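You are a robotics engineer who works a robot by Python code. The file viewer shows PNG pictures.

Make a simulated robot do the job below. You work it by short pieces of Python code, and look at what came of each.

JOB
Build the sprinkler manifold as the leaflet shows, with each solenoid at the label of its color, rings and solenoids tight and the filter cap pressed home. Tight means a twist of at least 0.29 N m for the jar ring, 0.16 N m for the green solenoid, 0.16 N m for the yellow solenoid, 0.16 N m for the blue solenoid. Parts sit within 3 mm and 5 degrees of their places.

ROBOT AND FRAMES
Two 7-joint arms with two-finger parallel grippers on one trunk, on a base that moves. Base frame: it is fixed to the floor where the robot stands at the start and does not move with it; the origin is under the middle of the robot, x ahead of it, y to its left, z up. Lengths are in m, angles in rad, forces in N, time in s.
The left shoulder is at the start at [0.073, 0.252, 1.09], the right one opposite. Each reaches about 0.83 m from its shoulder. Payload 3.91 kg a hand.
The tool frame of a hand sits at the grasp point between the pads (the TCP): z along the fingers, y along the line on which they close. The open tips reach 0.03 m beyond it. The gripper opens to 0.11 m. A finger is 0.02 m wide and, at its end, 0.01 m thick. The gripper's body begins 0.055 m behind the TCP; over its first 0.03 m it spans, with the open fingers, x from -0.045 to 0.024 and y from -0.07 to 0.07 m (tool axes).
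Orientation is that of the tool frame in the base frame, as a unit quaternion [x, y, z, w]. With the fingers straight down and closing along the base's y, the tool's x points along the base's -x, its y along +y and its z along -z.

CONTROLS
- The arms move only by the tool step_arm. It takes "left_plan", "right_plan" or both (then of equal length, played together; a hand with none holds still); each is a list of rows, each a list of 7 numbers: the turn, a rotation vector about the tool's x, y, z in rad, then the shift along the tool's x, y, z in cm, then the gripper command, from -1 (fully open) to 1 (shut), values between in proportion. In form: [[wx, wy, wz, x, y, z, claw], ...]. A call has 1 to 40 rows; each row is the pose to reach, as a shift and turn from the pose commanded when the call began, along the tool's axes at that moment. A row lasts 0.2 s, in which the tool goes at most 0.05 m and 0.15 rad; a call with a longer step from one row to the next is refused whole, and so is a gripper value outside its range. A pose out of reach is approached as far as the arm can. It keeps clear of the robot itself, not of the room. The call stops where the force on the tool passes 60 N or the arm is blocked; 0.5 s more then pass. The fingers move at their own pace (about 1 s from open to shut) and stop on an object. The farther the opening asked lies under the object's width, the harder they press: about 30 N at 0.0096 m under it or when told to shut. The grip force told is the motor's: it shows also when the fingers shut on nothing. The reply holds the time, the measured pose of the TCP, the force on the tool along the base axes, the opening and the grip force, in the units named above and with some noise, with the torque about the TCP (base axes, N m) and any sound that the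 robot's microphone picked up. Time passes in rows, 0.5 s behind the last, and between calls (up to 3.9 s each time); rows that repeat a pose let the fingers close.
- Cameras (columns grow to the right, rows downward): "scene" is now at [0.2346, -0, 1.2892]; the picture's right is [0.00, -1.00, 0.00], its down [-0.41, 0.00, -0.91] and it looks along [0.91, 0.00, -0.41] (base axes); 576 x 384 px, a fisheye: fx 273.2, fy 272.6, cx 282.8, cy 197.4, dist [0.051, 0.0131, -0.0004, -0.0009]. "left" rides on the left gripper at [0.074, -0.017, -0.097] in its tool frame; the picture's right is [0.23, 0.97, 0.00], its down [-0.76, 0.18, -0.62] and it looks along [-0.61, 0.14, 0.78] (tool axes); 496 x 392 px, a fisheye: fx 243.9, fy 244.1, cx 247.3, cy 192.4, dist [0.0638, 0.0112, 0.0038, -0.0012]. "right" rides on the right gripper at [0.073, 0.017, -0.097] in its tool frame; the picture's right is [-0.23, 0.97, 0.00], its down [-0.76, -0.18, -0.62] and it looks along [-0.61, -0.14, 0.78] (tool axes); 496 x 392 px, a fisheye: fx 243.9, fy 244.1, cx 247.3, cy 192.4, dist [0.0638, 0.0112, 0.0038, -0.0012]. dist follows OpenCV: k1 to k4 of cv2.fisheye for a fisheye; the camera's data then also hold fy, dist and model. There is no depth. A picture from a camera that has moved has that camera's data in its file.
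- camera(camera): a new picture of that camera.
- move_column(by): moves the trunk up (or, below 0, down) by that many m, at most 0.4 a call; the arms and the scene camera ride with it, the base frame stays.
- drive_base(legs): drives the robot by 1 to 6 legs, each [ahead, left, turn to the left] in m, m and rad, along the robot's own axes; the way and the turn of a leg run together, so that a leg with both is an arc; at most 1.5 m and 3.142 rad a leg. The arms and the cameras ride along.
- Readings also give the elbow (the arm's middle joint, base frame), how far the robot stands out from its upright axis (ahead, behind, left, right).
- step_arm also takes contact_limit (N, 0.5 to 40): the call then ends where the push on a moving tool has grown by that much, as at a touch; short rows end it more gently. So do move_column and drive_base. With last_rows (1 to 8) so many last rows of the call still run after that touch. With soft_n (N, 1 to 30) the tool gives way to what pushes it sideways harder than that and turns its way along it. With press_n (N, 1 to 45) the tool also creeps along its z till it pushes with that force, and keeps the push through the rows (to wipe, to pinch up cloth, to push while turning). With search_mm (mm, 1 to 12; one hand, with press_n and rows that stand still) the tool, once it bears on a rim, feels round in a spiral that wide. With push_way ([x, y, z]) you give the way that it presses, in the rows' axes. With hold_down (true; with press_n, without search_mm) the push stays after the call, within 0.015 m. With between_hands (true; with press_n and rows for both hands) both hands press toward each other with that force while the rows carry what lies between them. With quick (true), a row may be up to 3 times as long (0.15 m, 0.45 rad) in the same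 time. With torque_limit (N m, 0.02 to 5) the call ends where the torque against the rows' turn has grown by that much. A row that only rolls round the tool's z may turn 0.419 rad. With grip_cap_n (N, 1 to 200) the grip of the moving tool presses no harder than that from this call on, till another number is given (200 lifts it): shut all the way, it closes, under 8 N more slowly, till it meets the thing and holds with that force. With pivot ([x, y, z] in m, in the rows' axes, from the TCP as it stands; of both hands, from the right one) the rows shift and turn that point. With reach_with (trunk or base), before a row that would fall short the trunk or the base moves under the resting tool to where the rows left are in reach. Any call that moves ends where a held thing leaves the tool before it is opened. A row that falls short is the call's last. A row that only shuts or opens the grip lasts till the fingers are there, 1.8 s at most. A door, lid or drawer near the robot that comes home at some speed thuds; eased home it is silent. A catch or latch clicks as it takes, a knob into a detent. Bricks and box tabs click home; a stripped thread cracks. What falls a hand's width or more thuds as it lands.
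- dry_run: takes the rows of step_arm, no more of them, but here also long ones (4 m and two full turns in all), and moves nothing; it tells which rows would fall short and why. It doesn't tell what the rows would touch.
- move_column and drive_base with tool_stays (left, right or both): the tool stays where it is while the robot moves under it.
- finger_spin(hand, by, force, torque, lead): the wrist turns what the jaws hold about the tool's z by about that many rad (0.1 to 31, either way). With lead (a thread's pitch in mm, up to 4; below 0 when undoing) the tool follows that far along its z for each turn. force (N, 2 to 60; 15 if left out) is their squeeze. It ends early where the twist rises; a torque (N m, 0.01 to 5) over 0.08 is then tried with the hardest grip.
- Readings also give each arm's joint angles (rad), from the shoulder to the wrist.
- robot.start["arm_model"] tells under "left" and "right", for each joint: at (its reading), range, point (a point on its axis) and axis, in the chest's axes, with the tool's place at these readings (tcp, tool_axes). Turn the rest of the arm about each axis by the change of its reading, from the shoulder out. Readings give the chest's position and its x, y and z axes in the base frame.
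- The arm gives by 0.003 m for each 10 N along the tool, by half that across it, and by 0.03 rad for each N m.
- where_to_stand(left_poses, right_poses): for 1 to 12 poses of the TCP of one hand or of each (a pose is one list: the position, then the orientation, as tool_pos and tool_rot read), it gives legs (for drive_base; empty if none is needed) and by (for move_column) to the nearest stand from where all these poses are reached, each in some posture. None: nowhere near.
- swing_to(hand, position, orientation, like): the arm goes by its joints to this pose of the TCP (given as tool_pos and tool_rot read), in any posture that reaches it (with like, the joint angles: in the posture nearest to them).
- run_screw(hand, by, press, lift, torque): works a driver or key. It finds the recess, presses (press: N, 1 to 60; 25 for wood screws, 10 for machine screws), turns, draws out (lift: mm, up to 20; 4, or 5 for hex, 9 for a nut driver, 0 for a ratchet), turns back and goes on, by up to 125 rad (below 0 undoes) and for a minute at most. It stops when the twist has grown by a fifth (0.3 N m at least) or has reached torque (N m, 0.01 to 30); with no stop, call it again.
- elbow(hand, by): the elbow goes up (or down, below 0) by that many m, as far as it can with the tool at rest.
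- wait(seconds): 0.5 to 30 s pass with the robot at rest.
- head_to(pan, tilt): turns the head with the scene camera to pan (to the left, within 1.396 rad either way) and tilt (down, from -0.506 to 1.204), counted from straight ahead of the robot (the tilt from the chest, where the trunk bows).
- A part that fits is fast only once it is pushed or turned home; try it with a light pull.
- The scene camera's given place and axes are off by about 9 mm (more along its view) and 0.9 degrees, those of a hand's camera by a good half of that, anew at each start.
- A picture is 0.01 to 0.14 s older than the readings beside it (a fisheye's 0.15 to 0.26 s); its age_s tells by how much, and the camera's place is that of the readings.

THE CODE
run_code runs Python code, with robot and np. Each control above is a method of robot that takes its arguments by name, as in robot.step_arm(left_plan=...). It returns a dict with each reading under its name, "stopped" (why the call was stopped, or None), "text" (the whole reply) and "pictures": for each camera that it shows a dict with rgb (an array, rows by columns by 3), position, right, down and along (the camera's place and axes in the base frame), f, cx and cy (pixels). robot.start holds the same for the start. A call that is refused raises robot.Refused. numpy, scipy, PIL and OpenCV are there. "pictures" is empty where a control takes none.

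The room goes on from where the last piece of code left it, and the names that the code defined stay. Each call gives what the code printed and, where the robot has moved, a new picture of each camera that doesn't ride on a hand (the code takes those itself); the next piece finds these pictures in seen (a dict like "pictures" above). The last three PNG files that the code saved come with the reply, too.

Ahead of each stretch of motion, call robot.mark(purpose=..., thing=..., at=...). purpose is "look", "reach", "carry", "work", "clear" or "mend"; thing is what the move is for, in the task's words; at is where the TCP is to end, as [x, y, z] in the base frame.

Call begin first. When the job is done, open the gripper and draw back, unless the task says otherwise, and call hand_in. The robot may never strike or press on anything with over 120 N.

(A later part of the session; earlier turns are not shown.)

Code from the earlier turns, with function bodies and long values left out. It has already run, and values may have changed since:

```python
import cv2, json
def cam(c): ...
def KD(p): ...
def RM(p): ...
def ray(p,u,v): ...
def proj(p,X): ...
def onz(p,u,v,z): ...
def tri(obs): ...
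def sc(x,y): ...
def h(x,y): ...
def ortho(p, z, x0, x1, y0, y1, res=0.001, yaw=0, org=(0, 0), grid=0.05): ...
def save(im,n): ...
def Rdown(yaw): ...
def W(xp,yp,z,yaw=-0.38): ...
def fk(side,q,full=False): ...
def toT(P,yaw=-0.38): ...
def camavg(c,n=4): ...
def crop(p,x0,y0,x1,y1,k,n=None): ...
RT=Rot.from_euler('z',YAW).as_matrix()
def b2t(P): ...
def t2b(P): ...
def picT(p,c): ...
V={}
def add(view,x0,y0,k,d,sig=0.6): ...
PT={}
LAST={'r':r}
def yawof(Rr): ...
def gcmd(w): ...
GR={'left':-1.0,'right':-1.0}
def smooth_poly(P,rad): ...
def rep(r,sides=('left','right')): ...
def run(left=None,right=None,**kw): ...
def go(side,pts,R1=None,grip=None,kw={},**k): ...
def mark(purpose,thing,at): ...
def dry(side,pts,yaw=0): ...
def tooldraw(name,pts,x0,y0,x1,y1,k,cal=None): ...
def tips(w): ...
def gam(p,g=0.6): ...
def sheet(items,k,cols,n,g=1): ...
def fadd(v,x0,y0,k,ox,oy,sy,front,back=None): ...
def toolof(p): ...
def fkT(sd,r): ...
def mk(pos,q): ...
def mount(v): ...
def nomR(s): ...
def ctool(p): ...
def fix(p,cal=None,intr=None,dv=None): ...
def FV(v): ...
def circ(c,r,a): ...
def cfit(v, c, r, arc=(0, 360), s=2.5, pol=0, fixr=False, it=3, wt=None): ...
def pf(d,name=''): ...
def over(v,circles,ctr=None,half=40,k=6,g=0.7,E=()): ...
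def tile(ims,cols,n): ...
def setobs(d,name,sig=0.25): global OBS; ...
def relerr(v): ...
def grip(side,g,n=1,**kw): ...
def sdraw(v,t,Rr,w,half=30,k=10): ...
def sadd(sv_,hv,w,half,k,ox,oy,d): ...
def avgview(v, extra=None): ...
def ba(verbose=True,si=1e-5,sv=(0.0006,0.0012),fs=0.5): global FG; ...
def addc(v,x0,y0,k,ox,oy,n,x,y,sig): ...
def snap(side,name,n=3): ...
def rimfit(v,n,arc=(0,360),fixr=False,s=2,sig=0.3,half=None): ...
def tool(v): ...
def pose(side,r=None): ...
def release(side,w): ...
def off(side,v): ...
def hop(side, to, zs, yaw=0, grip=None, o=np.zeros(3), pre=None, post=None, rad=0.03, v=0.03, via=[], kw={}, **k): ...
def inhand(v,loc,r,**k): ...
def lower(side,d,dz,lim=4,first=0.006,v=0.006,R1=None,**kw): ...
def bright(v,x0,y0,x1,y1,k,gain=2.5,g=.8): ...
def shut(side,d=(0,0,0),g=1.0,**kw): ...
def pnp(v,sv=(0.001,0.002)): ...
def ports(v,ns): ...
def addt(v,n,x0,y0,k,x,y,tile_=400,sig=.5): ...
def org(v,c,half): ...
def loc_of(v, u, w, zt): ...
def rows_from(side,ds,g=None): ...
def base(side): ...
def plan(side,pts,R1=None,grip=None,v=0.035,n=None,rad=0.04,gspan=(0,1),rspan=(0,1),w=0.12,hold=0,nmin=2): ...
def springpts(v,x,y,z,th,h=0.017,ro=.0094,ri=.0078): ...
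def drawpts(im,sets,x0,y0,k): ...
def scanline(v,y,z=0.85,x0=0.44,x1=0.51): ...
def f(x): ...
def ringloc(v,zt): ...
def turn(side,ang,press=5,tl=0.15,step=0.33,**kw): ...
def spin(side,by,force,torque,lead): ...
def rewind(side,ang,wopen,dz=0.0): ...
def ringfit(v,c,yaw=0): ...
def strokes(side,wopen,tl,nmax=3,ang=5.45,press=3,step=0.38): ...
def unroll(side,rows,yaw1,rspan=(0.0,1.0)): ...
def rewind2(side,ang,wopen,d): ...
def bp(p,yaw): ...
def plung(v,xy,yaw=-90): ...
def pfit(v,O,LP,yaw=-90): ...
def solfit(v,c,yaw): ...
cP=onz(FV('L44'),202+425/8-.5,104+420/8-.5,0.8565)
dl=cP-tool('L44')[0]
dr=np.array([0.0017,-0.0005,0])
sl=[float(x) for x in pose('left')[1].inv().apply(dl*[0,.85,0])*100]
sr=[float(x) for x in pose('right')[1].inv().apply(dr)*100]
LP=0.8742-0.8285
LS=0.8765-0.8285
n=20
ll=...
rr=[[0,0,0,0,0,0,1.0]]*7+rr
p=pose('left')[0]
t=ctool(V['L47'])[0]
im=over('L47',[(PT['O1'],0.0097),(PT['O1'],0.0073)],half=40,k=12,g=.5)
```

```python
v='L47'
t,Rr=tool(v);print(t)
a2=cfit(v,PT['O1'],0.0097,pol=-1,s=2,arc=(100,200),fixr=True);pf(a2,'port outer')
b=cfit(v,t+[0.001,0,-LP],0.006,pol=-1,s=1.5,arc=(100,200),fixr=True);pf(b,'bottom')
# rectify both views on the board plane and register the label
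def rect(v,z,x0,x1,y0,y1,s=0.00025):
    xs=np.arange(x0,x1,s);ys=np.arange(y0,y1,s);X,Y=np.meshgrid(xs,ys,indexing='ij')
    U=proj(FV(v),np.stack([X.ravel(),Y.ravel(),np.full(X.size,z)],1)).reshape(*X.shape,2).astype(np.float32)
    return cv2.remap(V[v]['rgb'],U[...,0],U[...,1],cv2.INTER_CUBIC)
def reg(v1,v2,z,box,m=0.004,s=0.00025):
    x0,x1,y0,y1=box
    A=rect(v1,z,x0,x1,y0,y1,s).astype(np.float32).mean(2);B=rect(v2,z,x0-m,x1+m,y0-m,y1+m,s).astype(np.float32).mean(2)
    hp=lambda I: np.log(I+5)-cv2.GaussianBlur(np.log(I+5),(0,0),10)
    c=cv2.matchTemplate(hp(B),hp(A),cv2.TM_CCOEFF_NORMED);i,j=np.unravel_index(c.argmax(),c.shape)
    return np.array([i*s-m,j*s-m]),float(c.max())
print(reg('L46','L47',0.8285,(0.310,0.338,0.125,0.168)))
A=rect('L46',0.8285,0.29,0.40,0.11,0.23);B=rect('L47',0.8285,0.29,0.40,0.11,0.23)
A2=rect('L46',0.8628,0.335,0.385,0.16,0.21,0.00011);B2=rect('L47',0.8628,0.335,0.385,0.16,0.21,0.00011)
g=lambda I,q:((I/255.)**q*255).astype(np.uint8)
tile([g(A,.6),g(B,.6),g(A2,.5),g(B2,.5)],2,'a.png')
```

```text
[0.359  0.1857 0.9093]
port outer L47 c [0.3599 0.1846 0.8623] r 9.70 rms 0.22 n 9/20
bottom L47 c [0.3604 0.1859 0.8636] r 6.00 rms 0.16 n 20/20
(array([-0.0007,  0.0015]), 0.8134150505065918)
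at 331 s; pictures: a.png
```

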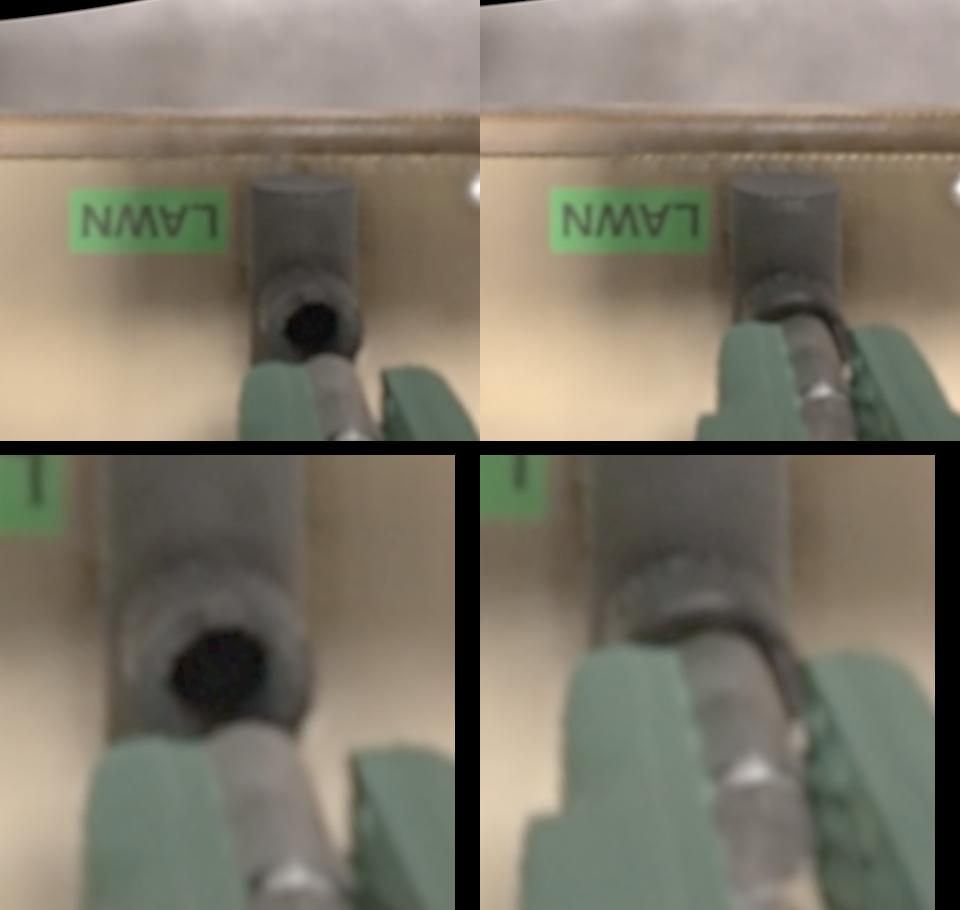

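```python
print(reg('L46','L47',0.8285,(0.335,0.356,0.125,0.169),s=0.0001,m=0.002))
print(reg('L46','L47',0.8420,(0.333,0.350,0.168,0.203),s=0.0001,m=0.002))
for v in('L46','L47'):
    t,Rr=tool(v)
    b=cfit(v,t+[0.001,0,-LP],0.006,pol=-1,s=1.5,arc=(100,195),fixr=True);pf(b,'bottom');print(Rr.inv().apply(b['c']-t))
a=cfit('L46',PT['O1']+[0.001,0,0.0005],0.0073,pol=1,s=1.5,arc=(80,250),fixr=True);pf(a,'inner')
a=cfit('L46',PT['O1']+[0.001,0,0.0005],0.0097,pol=0,s=1.5,arc=[(60,110),(230,290)],fixr=True);pf(a,'outer')
r=robot.wait(seconds=0.5);LAST['r']=r;print(np.array(r['left_mean force'])@RT)
tile([over('L46',[(a['c'],0.0097),(a['c'],0.0073)],half=25,k=18,g=.45,E=[a['E']])],1,'a.png')
```

```text
(array([-0.0002,  0.0003]), 0.9280720949172974)
(array([0.0002, 0.0008]), 0.6963059306144714)
bottom L46 c [0.3647 0.1856 0.8772] r 6.00 rms 0.09 n 12/19
[-0.0011 -0.0002  0.0457]
bottom L47 c [0.3604 0.1859 0.8636] r 6.00 rms 0.15 n 19/19
[-0.0013  0.0001  0.0457]
inner L46 c [0.3612 0.1851 0.8628] r 7.30 rms 0.30 n 31/34
outer L46 c [0.3598 0.1851 0.8628] r 9.70 rms 0.20 n 11/22
[ 0.3875 -0.1957 -0.26  ]
at 331 s; pictures: scene, a.png
```

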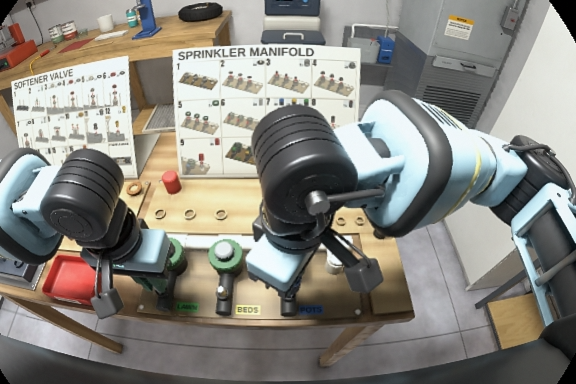

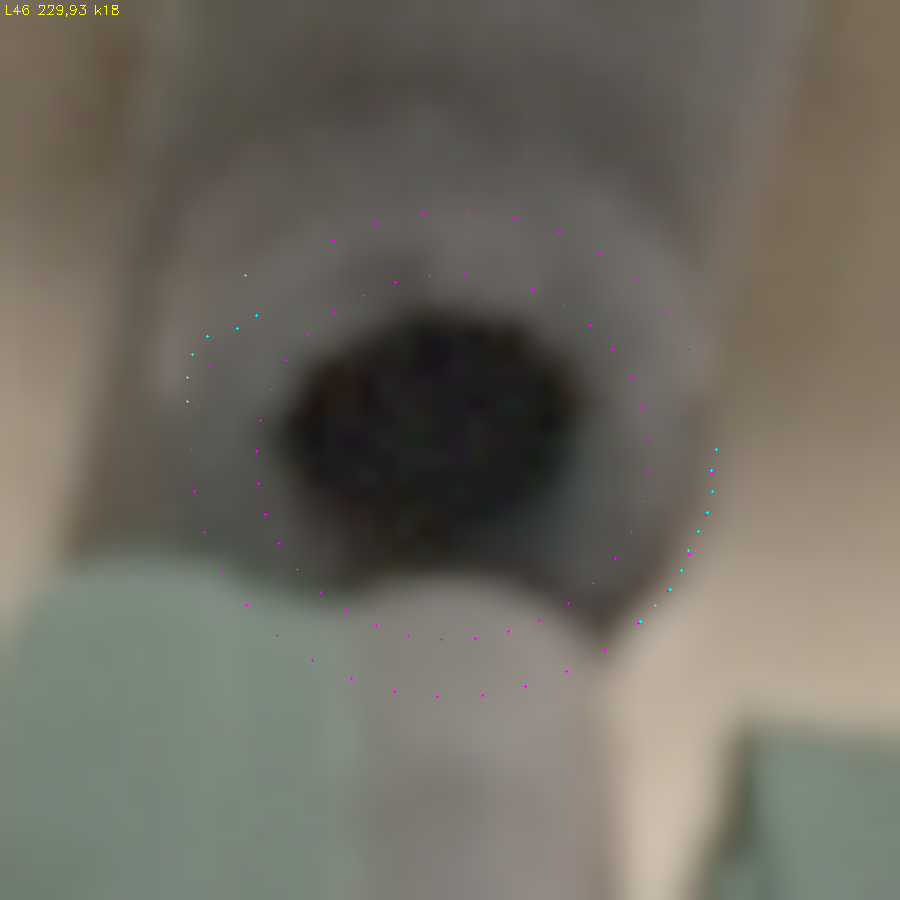

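```python
d=np.array([0.0,-0.0007,0])
r=run(left=rows_from('left',[d+[0,0,.0003],d+[0,0,-.002],d+[0,0,-.0045],d+[0,0,-.007],d+[0,0,-.0095],d+[0,0,-.0125]]),contact_limit=3)
p=pose('left')[0]; print('plunger bottom',p[2]-LP)
snap('left','L48');t=ctool(V['L48'])[0];print(t)
im=over('L48',[(PT['O1'],0.0097),(PT['O1'],0.0073)],half=40,k=12,g=.5)
tile([im],1,'a.png')
```

```text
left p [0.3596 0.1857 0.8986] yaw -0.012 tilt [0.0015 0.0024] F [0.7 1.  1. ] T [-0.01 -0.    0.03] w 0.0107 gf 13.6 q [1.847, 0.871, -1.384, 2.379, 1.47, -1.686, 1.478]
   {'stopped': "stopped in row 6 (left hand): the force on the tool changed by as much as was asked; the commanded pose now lies on the row's line, as far along as the tool got", 't': 333.0, "left joints allow a turn about the tool's z of": [4.363, -1.571], 'stopped in row 6 (left hand)': "the force on the tool changed by as much as was asked; the commanded pose now lies on the row's line, as far along as the tool got"} {}
plunger bottom 0.8529
[0.3601 0.1857 0.8984]
at 333 s; pictures: scene, a.png
```

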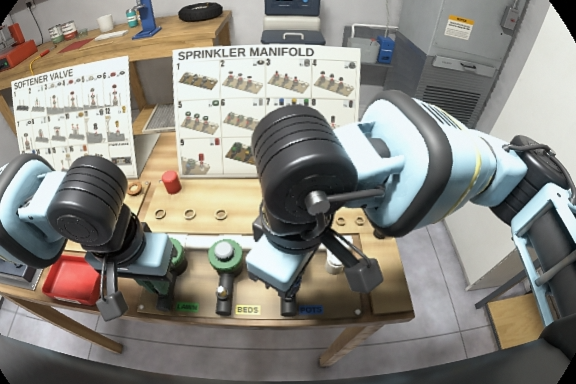

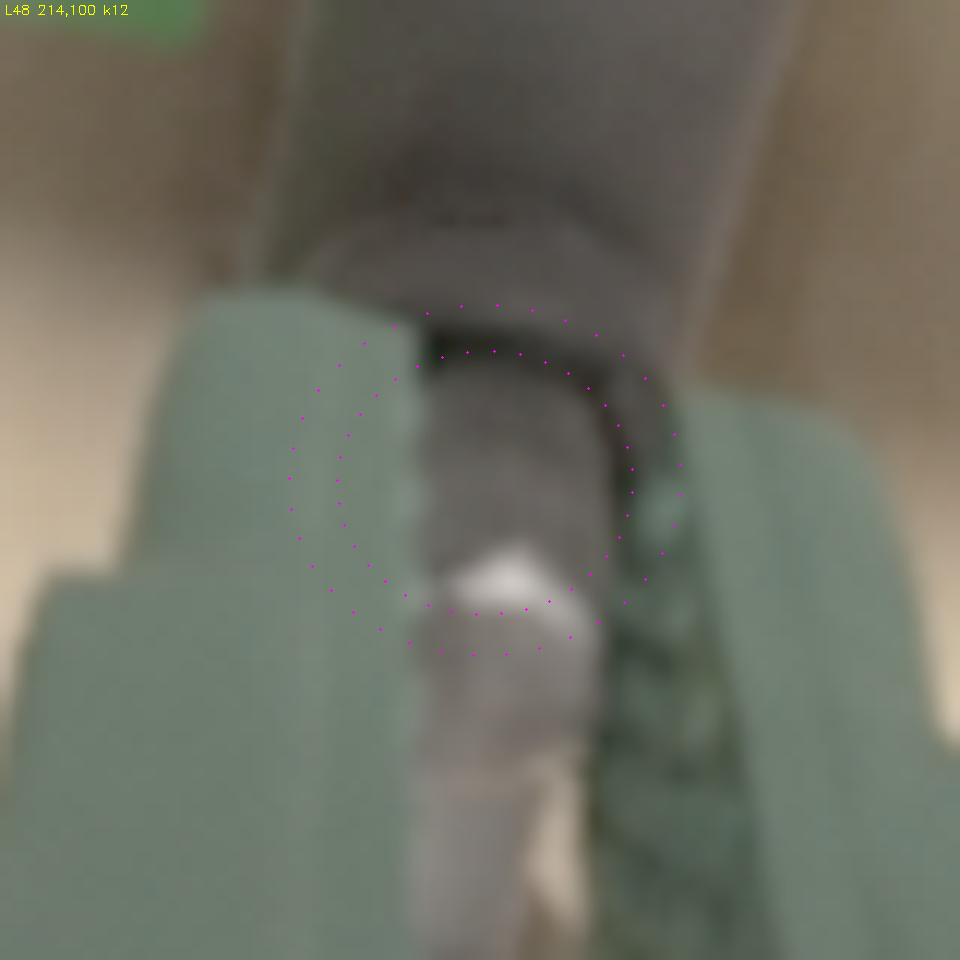

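```python
mark('reach','filter cap',[0.6187,0.2327,0.885])
r=hop('left',[0.6170,0.2327,0.925],0.938,0,gcmd(0.05),pre=gcmd(0.026),v=.037,rad=.025,gspan=(.4,.9))
snap('left','L49');snap('right','R48');snap('scene','S12')
crop(gam(V['L49'],.8),150,40,350,240,5,'b.png')
t=ctool(V['R48'])[0];print(t)
im=over('R48',[(PT['O3'],0.0097),(PT['O3'],0.0073),(t-[0,0,LS],0.0135),(t-[0,0,0.014],0.0117),(PT['O2']*[1,1,0]+[0,0,.881],0.0047),(PT['O2'],0.0097)],ctr=PT['O3']+[0,0.03,0.0],half=95,k=6,g=.55)
tile([im],1,'a.png')
```

```text
left p [0.6184 0.2326 0.9273] yaw 0.005 tilt [ 0.0009 -0.0039] F [-1.   0.2  0.8] T [ 0.    0.01 -0.04] w 0.0496 gf 0.0 q [1.963, 0.583, -1.354, 1.309, 1.438, -1.688, 0.714]
   {'stopped': None, 't': 336.1, "left joints allow a turn about the tool's z of": [3.665, -2.269]} {}
[ 0.3609 -0.0243  0.9439]
at 336 s; pictures: scene, b.png, a.png
```

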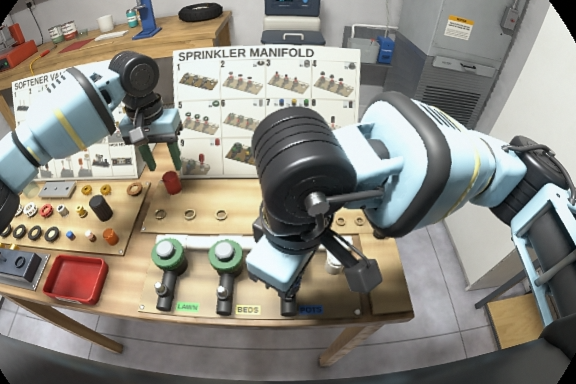

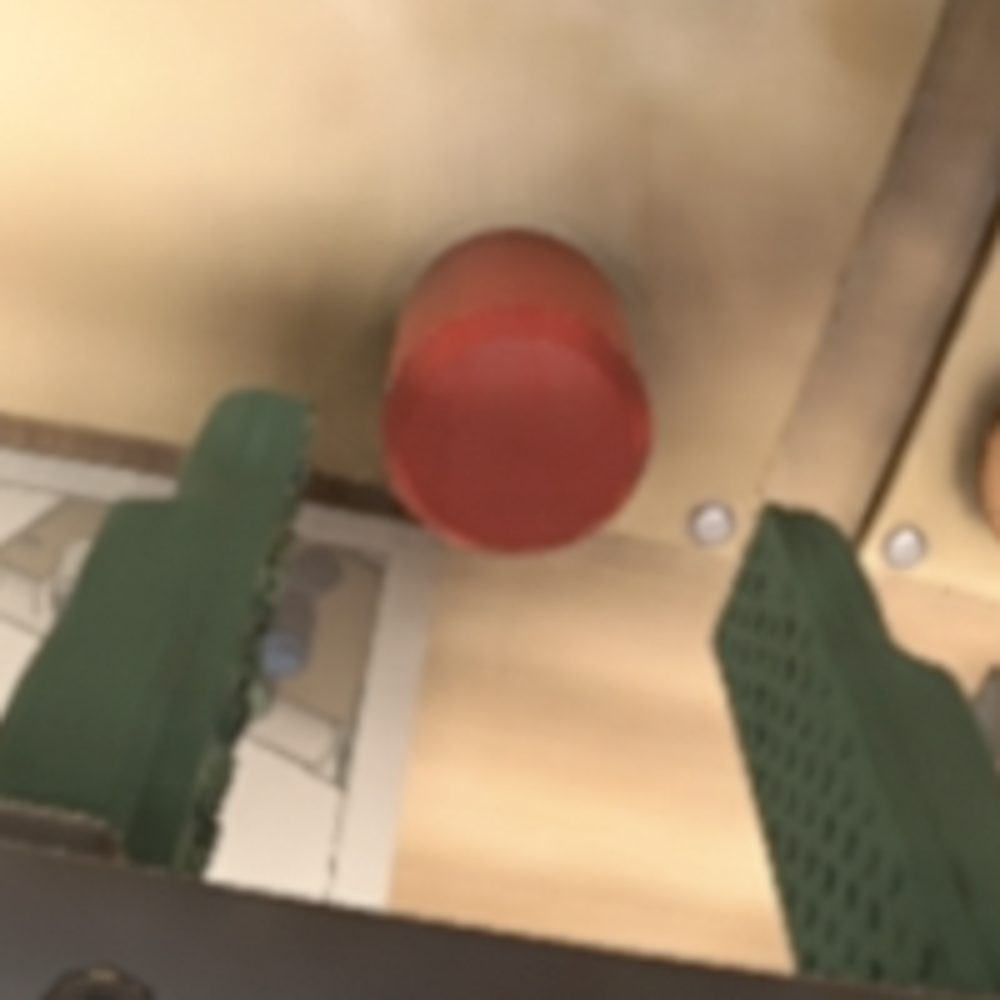

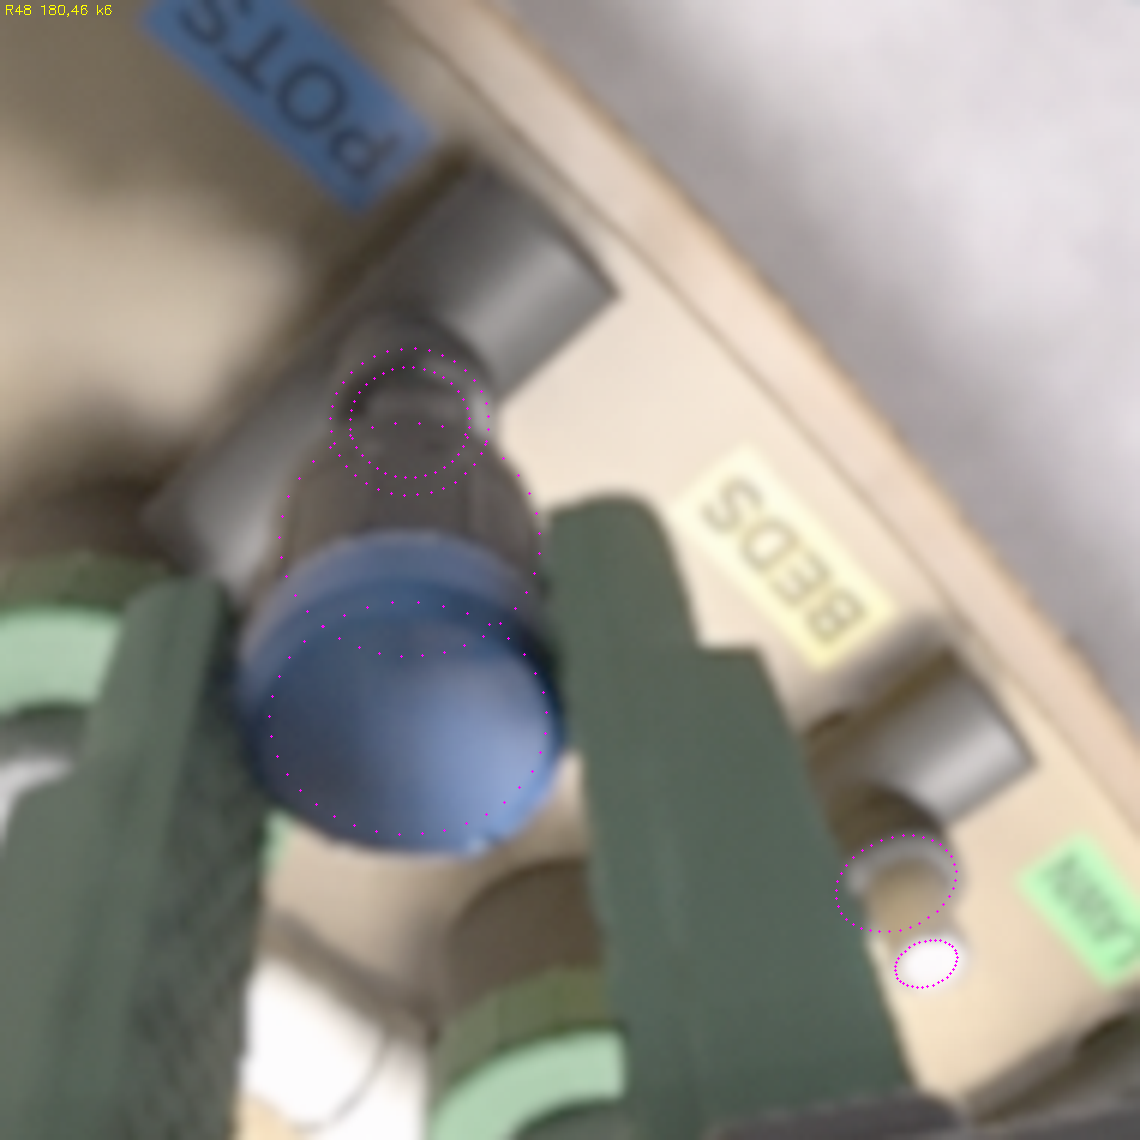

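```python
A=rect('R28',0.8285,0.32,0.37,-0.10,-0.025,0.0002);B=rect('R48',0.8285,0.32,0.37,-0.10,-0.025,0.0002)
print(reg('R28','R48',0.8285,(0.339,0.356,-0.086,-0.040),s=0.0001,m=0.002))
v='R48';t,Rr=tool(v);y_=np.degrees(1.0)+180
o=cfit(v,t-[0,0,0.0135],0.014,pol=0,s=2.5,arc=(y_+130,y_+235),fixr=True);pf(o,'outer far');print(Rr.inv().apply(o['c']-t))
b=cfit(v,t-[0,0,LS],0.0135,pol=1,s=2.5,arc=[(y_-85,y_-40),(y_+45,y_+85)],fixr=True);pf(b,'base');print(Rr.inv().apply(b['c']-t))
for zz in (0.018,0.020,0.022):
    k=cfit(v,t-[0,0,zz],0.014,pol=-1,s=5,arc=(y_-50,y_+50),fixr=True,wt=[-1,0,1]);pf(k,'cap lower edge %g'%zz);print(Rr.inv().apply(k['c']-t))
k44=cfit('R44',[0.3685,-0.206,0.8545],0.014,pol=-1,s=5,arc=(y_-50,y_+50),fixr=True,wt=[-1,0,1]);pf(k44,'R44 cap lower edge')
k45=cfit('R45',[0.3685,-0.206,0.8545],0.014,pol=-1,s=5,arc=(y_-50,y_+50),fixr=True,wt=[-1,0,1]);pf(k45,'R45 cap lower edge')
tile([A,B],2,'b.png')
tile([over(v,[(b['c'],0.0135),(o['c'],0.014),(k['c'],0.014)],ctr=t-[0,0,0.035],half=48,k=10,g=.5,E=[o['E'],b['E'],k['E']])],1,'a.png')
```

```text
(array([-0.0008, -0.0001]), 0.9404892325401306)
outer far R48 c [ 0.3608 -0.0244  0.9304] r 14.00 rms 0.44 n 14/21
[0.0002 0.     0.0135]
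base R48 c [ 0.3603 -0.0259  0.8959] r 13.50 rms 0.25 n 12/17
[ 0.0016 -0.0004  0.048 ]
cap lower edge 0.018 R48 c [ 0.3599 -0.0257  0.9259] r 14.00 rms 0.39 n 15/20
[0.0017 0.0001 0.018 ]
cap lower edge 0.02 R48 c [ 0.3608 -0.0252  0.9239] r 14.00 rms 0.36 n 16/20
[ 0.0008 -0.0004  0.02  ]
cap lower edge 0.022 R48 c [ 0.3614 -0.0245  0.9219] r 14.00 rms 0.37 n 17/20
[-0.0001 -0.0005  0.022 ]
R44 cap lower edge R44 c [ 0.3703 -0.2043  0.8545] r 14.00 rms 0.15 n 18/20
R45 cap lower edge R45 c [ 0.3691 -0.2066  0.8545] r 14.00 rms 0.45 n 16/20
at 336 s; pictures: b.png, a.png
```

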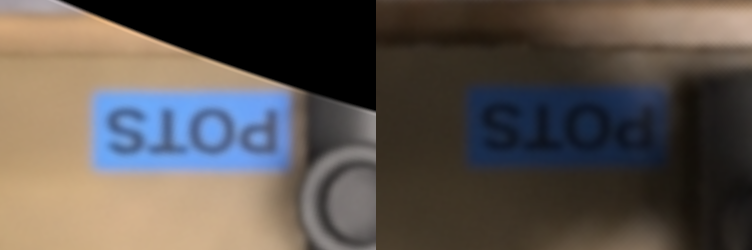

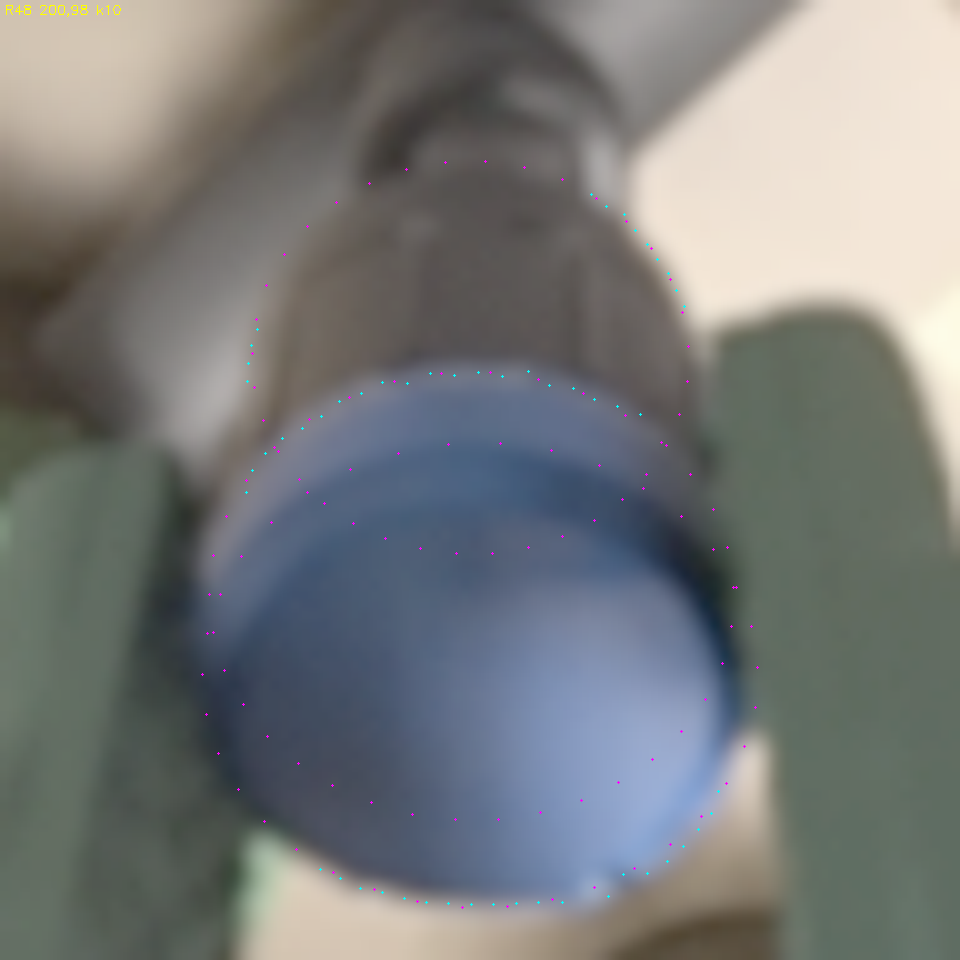

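```python
for v in('R44','R45','R46'):
    t,Rr=tool(v);print(v,t)
    for z in (0.8605,0.8625,0.8645):
        a=cfit(v,[0.369,-0.2057,z],0.0117,pol=-1,s=2.5,wt=[1,0,0],arc=(y_-10,y_+110),fixr=True)
        o=cfit(v,[0.369,-0.2057,z-0.002],0.0142,pol=0,s=2.5,arc=(y_+120,y_+240),fixr=True)
        print('  z',z,'flat',a['c'][:2],Rr.inv().apply(a['c']-t),'%.2f'%a['rms'],'outer',o['c'][:2],Rr.inv().apply(o['c']-t),'%.2f'%o['rms'])
    for rr in (0.0128,0.0135):
        b=cfit(v,[0.369,-0.2057,0.8285],rr,pol=1,s=2.5,arc=(y_-80,y_-15),fixr=True);print('  base',rr,b['c'][:2],Rr.inv().apply(b['c']-t),b['rms'],b['n'])
ims=[]
for v in('R44','R45','R46'):
    ims.append(bright(v,200,85,300,195,6,2.0))
print(type(ims[0]))
```

```text
R44 [ 0.3684 -0.2073  0.9088]
  z 0.8605 flat [ 0.3693 -0.2053] [-0.0021  0.0004  0.0483] 0.15 outer [ 0.3695 -0.205 ] [-0.0024  0.0004  0.0503] 0.13
  z 0.8625 flat [ 0.3685 -0.2058] [-0.0012  0.0008  0.0463] 0.15 outer [ 0.3686 -0.2059] [-0.0012  0.0006  0.0483] 0.14
  z 0.8645 flat [ 0.3677 -0.2064] [-0.0004  0.0011  0.0443] 0.14 outer [ 0.3677 -0.2068] [0.     0.0008 0.0463] 0.19
  base 0.0128 [ 0.3425 -0.1978] [0.0061 0.027  0.0802] 0.1574140399725494 7
  base 0.0135 [ 0.3426 -0.2048] [0.0119 0.0231 0.0802] 0.9558451650319604 2
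R45 [ 0.3672 -0.2052  0.8755]
  z 0.8605 flat [ 0.3698 -0.2042] [-0.0022 -0.0016  0.015 ] 0.35 outer [ 0.3709 -0.2043] [-0.0027 -0.0026  0.017 ] 0.15
  z 0.8625 flat [ 0.3688 -0.2049] [-0.0011 -0.0012  0.013 ] 0.29 outer [ 0.3697 -0.2055] [-0.0011 -0.0023  0.015 ] 0.15
  z 0.8645 flat [ 0.3678 -0.2056] [-0.     -0.0007  0.011 ] 0.30 outer [ 0.3686 -0.2066] [ 0.0005 -0.0019  0.013 ] 0.13
  base 0.0128 [ 0.3429 -0.1985] [0.0076 0.0241 0.047 ] 0.2611033341357709 7
  base 0.0135 [ 0.3437 -0.2115] [0.0181 0.0163 0.0469] 0.1804811721463588 7
R46 [ 0.3698 -0.2048  0.8763]
  z 0.8605 flat [ 0.3694 -0.2051] [0.0005 0.0002 0.0158] 0.26 outer [ 0.3702 -0.2037] [-0.0011  0.0003  0.0178] 0.26
  z 0.8625 flat [ 0.3691 -0.206 ] [0.0014 0.     0.0138] 0.23 outer [ 0.3713 -0.2039] [-0.0015 -0.0007  0.0158] 0.14
  z 0.8645 flat [ 0.3694 -0.2044] [-0.0001  0.0006  0.0118] 0.29 outer [ 0.3701 -0.2051] [ 0.0001 -0.0004  0.0138] 0.14
  base 0.0128 [ 0.3692 -0.2076] [ 0.0027 -0.001   0.0478] 0.44862875409325953 6
  base 0.0135 [ 0.3664 -0.2023] [-0.0003  0.0042  0.0478] 0.3556540127777221 4
<class 'numpy.ndarray'>
at 336 s; pictures: none, as the robot has not moved
```

```python
mark('carry','blue solenoid',[0.3607,-0.0244,0.905])
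r=lower('right',(-0.0006,0.0009),0.043,lim=3,first=0.008,v=0.007)
p=pose('right')[0]; print('solenoid bottom',p[2]-LS)
snap('right','R49');t=ctool(V['R49'])[0];print(t)
print(reg('R28','R49',0.8285,(0.339,0.356,-0.086,-0.040),s=0.0001,m=0.002))
im=over('R49',[(PT['O3'],0.0097),(t-[0,0,LS],0.013)],half=55,k=9,g=.5)
tile([im],1,'a.png')
```

```text
right p [ 0.36   -0.0237  0.912 ] yaw 1.002 tilt [ 0.0013 -0.0015] F [0.7 0.3 0.3] T [ 0.02 -0.01  0.  ] w 0.0274 gf 14.4 q [1.972, 0.321, -1.494, 2.115, -1.637, 1.66, -2.356]
   {'stopped': "stopped in row 8 (right hand): the force on the tool changed by as much as was asked; the commanded pose now lies on the row's line, as far along as the tool got", 't': 338.5, "right joints allow a turn about the tool's z of": [5.411, -0.524], 'stopped in row 8 (right hand)': "the force on the tool changed by as much as was asked; the commanded pose now lies on the row's line, as far along as the tool got"} {}
solenoid bottom 0.8640000000000001
[ 0.3606 -0.0239  0.9118]
(array([ 0.   , -0.001]), 0.9516233205795288)
at 338 s; pictures: scene, a.png
```

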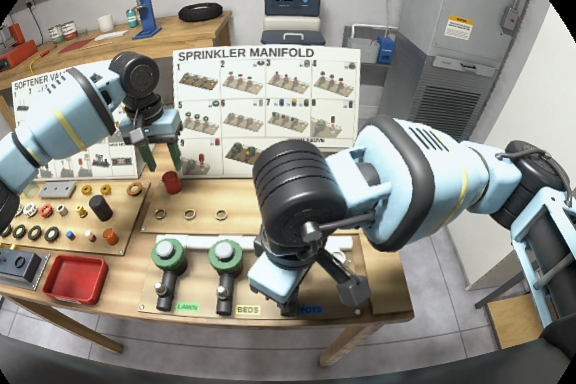

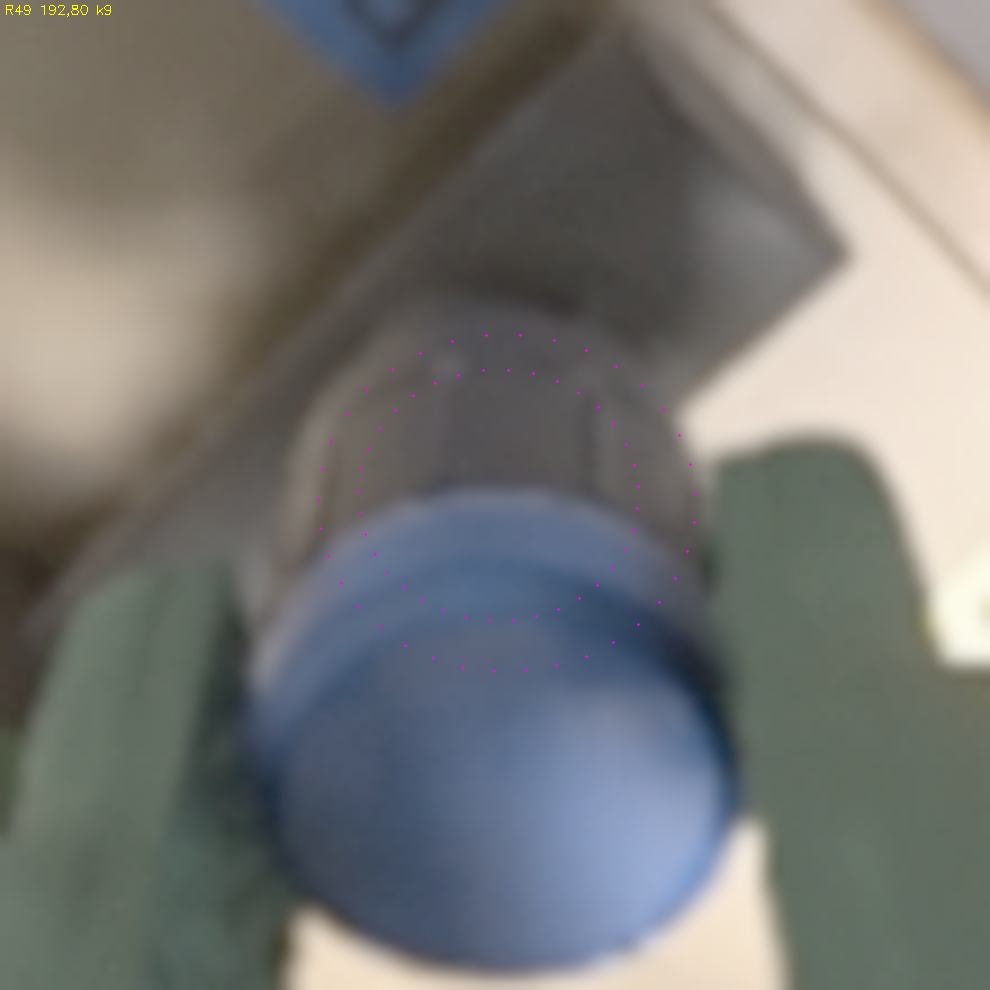

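```python
d=np.array([0.0002,-0.001,0])
r=run(right=rows_from('right',[d+[0,0,.0003],d+[0,0,-.002],d+[0,0,-.0045],d+[0,0,-.007],d+[0,0,-.0095]]),contact_limit=3)
p=pose('right')[0]; print('solenoid bottom',p[2]-LS)
snap('right','R50');t=ctool(V['R50'])[0];print(t)
print(reg('R28','R50',0.8285,(0.339,0.356,-0.086,-0.040),s=0.0001,m=0.002))
im=over('R50',[(PT['O3'],0.0097),(t-[0,0,LS],0.014)],half=55,k=9,g=.5)
tile([im],1,'a.png')
```

```text
right p [ 0.3607 -0.0252  0.9117] yaw 1.002 tilt [ 0.0013 -0.0015] F [-0.3 -0.8  0. ] T [ 0.05 -0.02  0.02] w 0.0274 gf 14.6 q [1.97, 0.325, -1.494, 2.115, -1.637, 1.662, -2.36]
   {'stopped': "stopped in row 3 (right hand): the force on the tool changed by as much as was asked; the commanded pose now lies on the row's line, as far along as the tool got", 't': 339.6, "right joints allow a turn about the tool's z of": [5.411, -0.524], 'stopped in row 3 (right hand)': "the force on the tool changed by as much as was asked; the commanded pose now lies on the row's line, as far along as the tool got"} {}
solenoid bottom 0.8637
[ 0.3613 -0.0253  0.9116]
(array([-0.0002, -0.0016]), 0.9461159706115723)
at 340 s; pictures: scene, a.png
```

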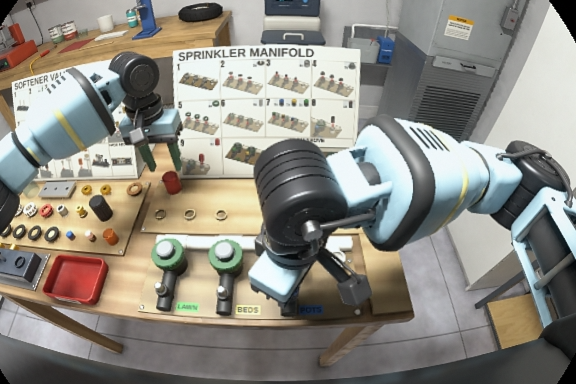

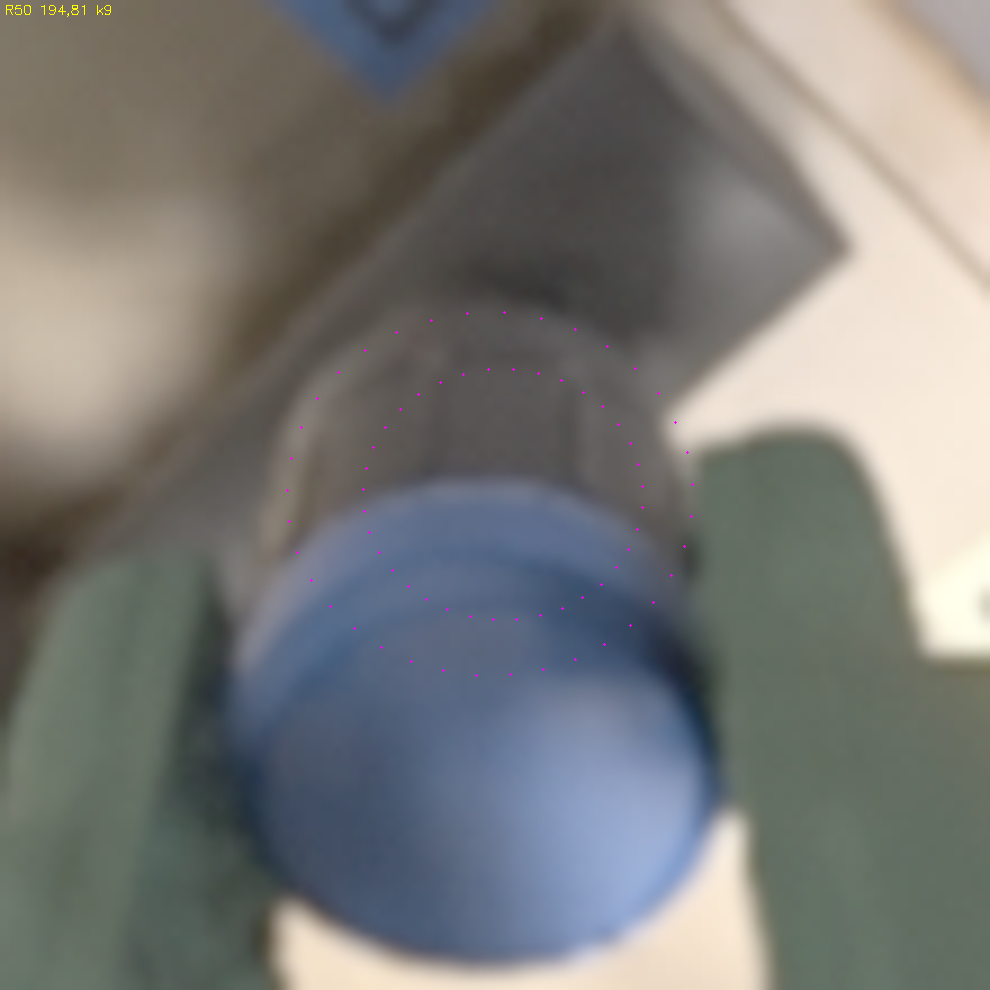

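```python
mark('work','blue solenoid',[0.3607,-0.0244,0.905])
def turn2(side,ang,d=(0,0,0),press=4,tl=0.13,step=0.3,**kw):
    n=int(np.ceil(abs(ang)/step))+1;w_=np.r_[0.5,np.ones(n-2),0.5];a=np.cumsum(w_)/w_.sum()*ang
    s=[float(x) for x in pose(side)[1].inv().apply(d)*100]
    k={'press_n':press} if press else {}
    rows=([[0,0,0.05,*s,GR[side]]] if any(d) else [])+[[0,0,float(x),*s,GR[side]] for x in a]
    return run(**{side:rows},torque_limit=tl,**k,**kw)
r=turn2('right',4.0,d=(-0.0006,0,0),press=4,tl=.13,step=.3,grip_cap_n=200)
p=pose('right')[0]; print('solenoid bottom',p[2]-LS)
snap('right','R51');t=ctool(V['R51'])[0];print(t)
im=over('R51',[(PT['O3'],0.0097),(t-[0,0,LS],0.014)],half=70,k=7,g=.5)
tile([im],1,'a.png')
```

```text
right p [ 0.3602 -0.0253  0.9097] yaw -2.998 tilt [0.0014 0.0025] F [-0.8  2.9 -0.5] T [0.1  0.   0.03] w 0.027 gf 29.1 q [1.803, 0.304, -1.344, 2.121, -1.728, 1.822, 1.621]
   {'stopped': None, 't': 343.3, "right joints allow a turn about the tool's z of": [1.396, -4.538]} {}
solenoid bottom 0.8617
[ 0.3599 -0.0251  0.9098]
at 343 s; pictures: scene, a.png
```

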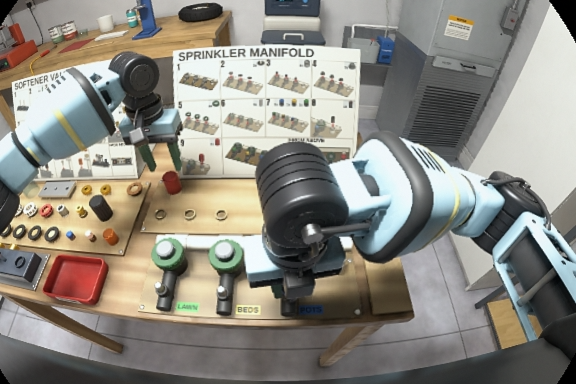

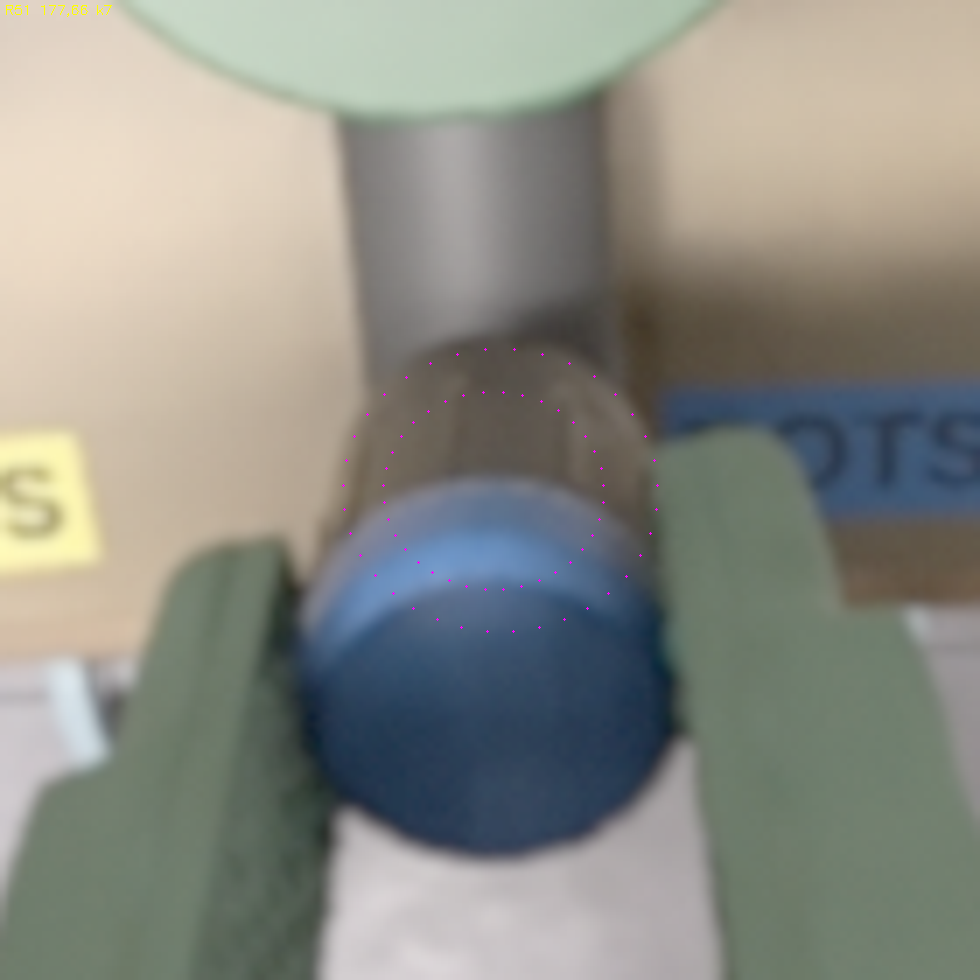

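```python
r=turn2('right',1.25,d=(-0.0001,0.0004,0),press=3,tl=.13,step=.25)
print('solenoid bottom',pose('right')[0][2]-LS)
```

```text
right p [ 0.3601 -0.0242  0.9075] yaw 2.040 tilt [0.0013 0.0038] F [0.4 6.7 2.7] T [-0.01  0.05  0.03] w 0.027 gf 28.9 q [1.721, 0.281, -1.274, 2.115, -1.78, 1.904, 2.85]
   {'stopped': None, 't': 345.1, "right joints allow a turn about the tool's z of": [0.175, -5.76]} {}
solenoid bottom 0.8595
at 345 s; pictures: scene
```

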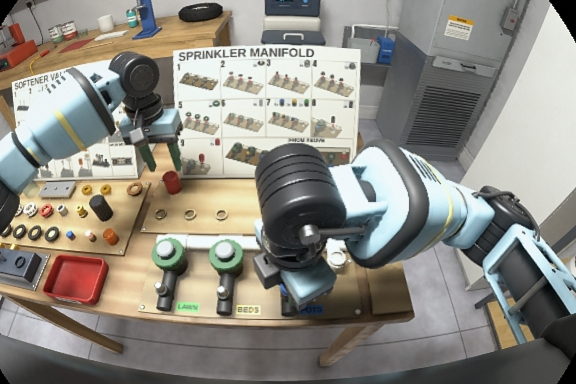

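```python
r=rewind2('right',5.45,0.037,np.array([0.0,0.0004,0.0004]))
r=turn2('right',5.3,press=3,tl=.13,step=.3)
print('solenoid bottom',pose('right')[0][2]-LS)
```

```text
right p [ 0.3605 -0.0248  0.9067] yaw 1.205 tilt [ 0.0044 -0.0041] F [ 2.4 -1.9  0. ] T [-0.01 -0.02  0.04] w 0.0271 gf 30.5 q [2.025, 0.325, -1.559, 2.117, -1.62, 1.597, -2.553]
   {'stopped': None, 't': 350.3, "right joints allow a turn about the tool's z of": [5.585, -0.349]} {}
right p [ 0.3602 -0.0258  0.9051] yaw 2.177 tilt [ 0.0058 -0.0016] F [ 2.1 -0.5  2.6] T [-0.05  0.04  0.02] w 0.0269 gf 29.7 q [1.803, 0.304, -1.356, 2.117, -1.738, 1.817, 2.726]
   {'stopped': None, 't': 354.6, "right joints allow a turn about the tool's z of": [0.175, -5.76]} {}
solenoid bottom 0.8571000000000001
at 355 s; pictures: scene
```

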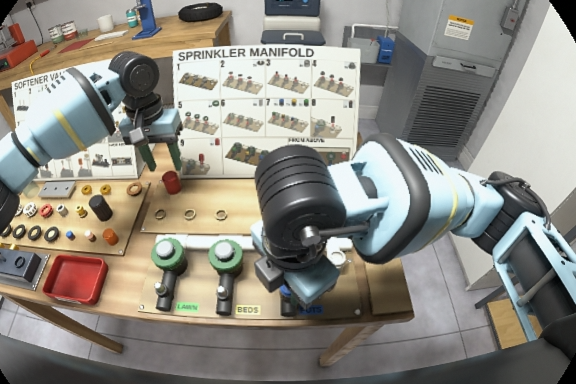

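```python
r=rewind2('right',5.3,0.037,np.array([0.0003,0.0,0.0010]))
r=turn2('right',5.3,press=3,tl=.13,step=.25)
print('solenoid bottom',pose('right')[0][2]-LS)
```

```text
right p [ 0.3609 -0.0236  0.9065] yaw 1.205 tilt [ 0.0002 -0.0057] F [-0.8 -0.  -0.5] T [-0.01  0.05  0.02] w 0.0269 gf 29.8 q [2.023, 0.323, -1.552, 2.114, -1.618, 1.606, -2.557]
   {'stopped': None, 't': 358.9, "right joints allow a turn about the tool's z of": [5.585, -0.349]} {}
right p [ 0.3608 -0.0249  0.9047] yaw 2.185 tilt [0.0044 0.0009] F [ 1.  -0.4  1.5] T [0.   0.01 0.02] w 0.0269 gf 29.6 q [1.799, 0.302, -1.347, 2.115, -1.738, 1.822, 2.716]
   {'stopped': None, 't': 363.9, "right joints allow a turn about the tool's z of": [0.349, -5.76]} {}
solenoid bottom 0.8567
at 364 s; pictures: scene
```

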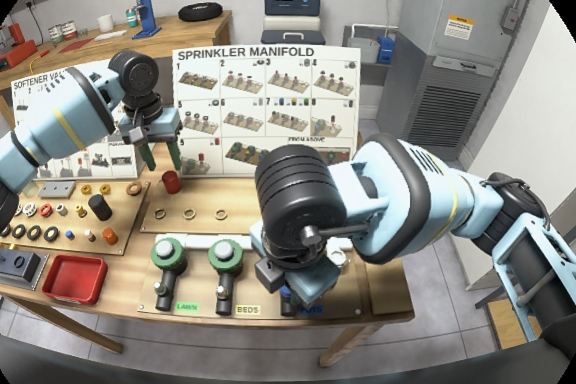

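```python
snap('right','R52')
def soltop(v,O):
    t,Rr=tool(v);y_=np.degrees(yawof(Rr))+180
    o=cfit(v,t-[0,0,0.0135],0.0142,pol=0,s=4,arc=(y_+130,y_+235),fixr=True)
    k=cfit(v,t-[0,0,0.021],0.0142,pol=-1,s=5,arc=(y_-50,y_+50),fixr=True,wt=[-1,0,1])
    print(v,t,'far',Rr.inv().apply(o['c']-t),'band',Rr.inv().apply(k['c']-t))
for v in('R49','R51','R52'): soltop(v,'O3')
tile([np.array(crop(gam(V[v],.55),190,80,310,210,6)) for v in('R51','R52')],2,'a.png')
```

```text
R49 [ 0.3606 -0.0239  0.9118] far [ 0.0002 -0.0003  0.0135] band [ 0.0001 -0.0004  0.021 ]
R51 [ 0.3599 -0.0251  0.9098] far [ 0.0002 -0.0006  0.0135] band [ 0.     -0.0003  0.021 ]
R52 [ 0.3607 -0.0247  0.9045] far [-0.0012 -0.0006  0.0135] band [-0.0011 -0.0004  0.021 ]
at 364 s; pictures: a.png
```

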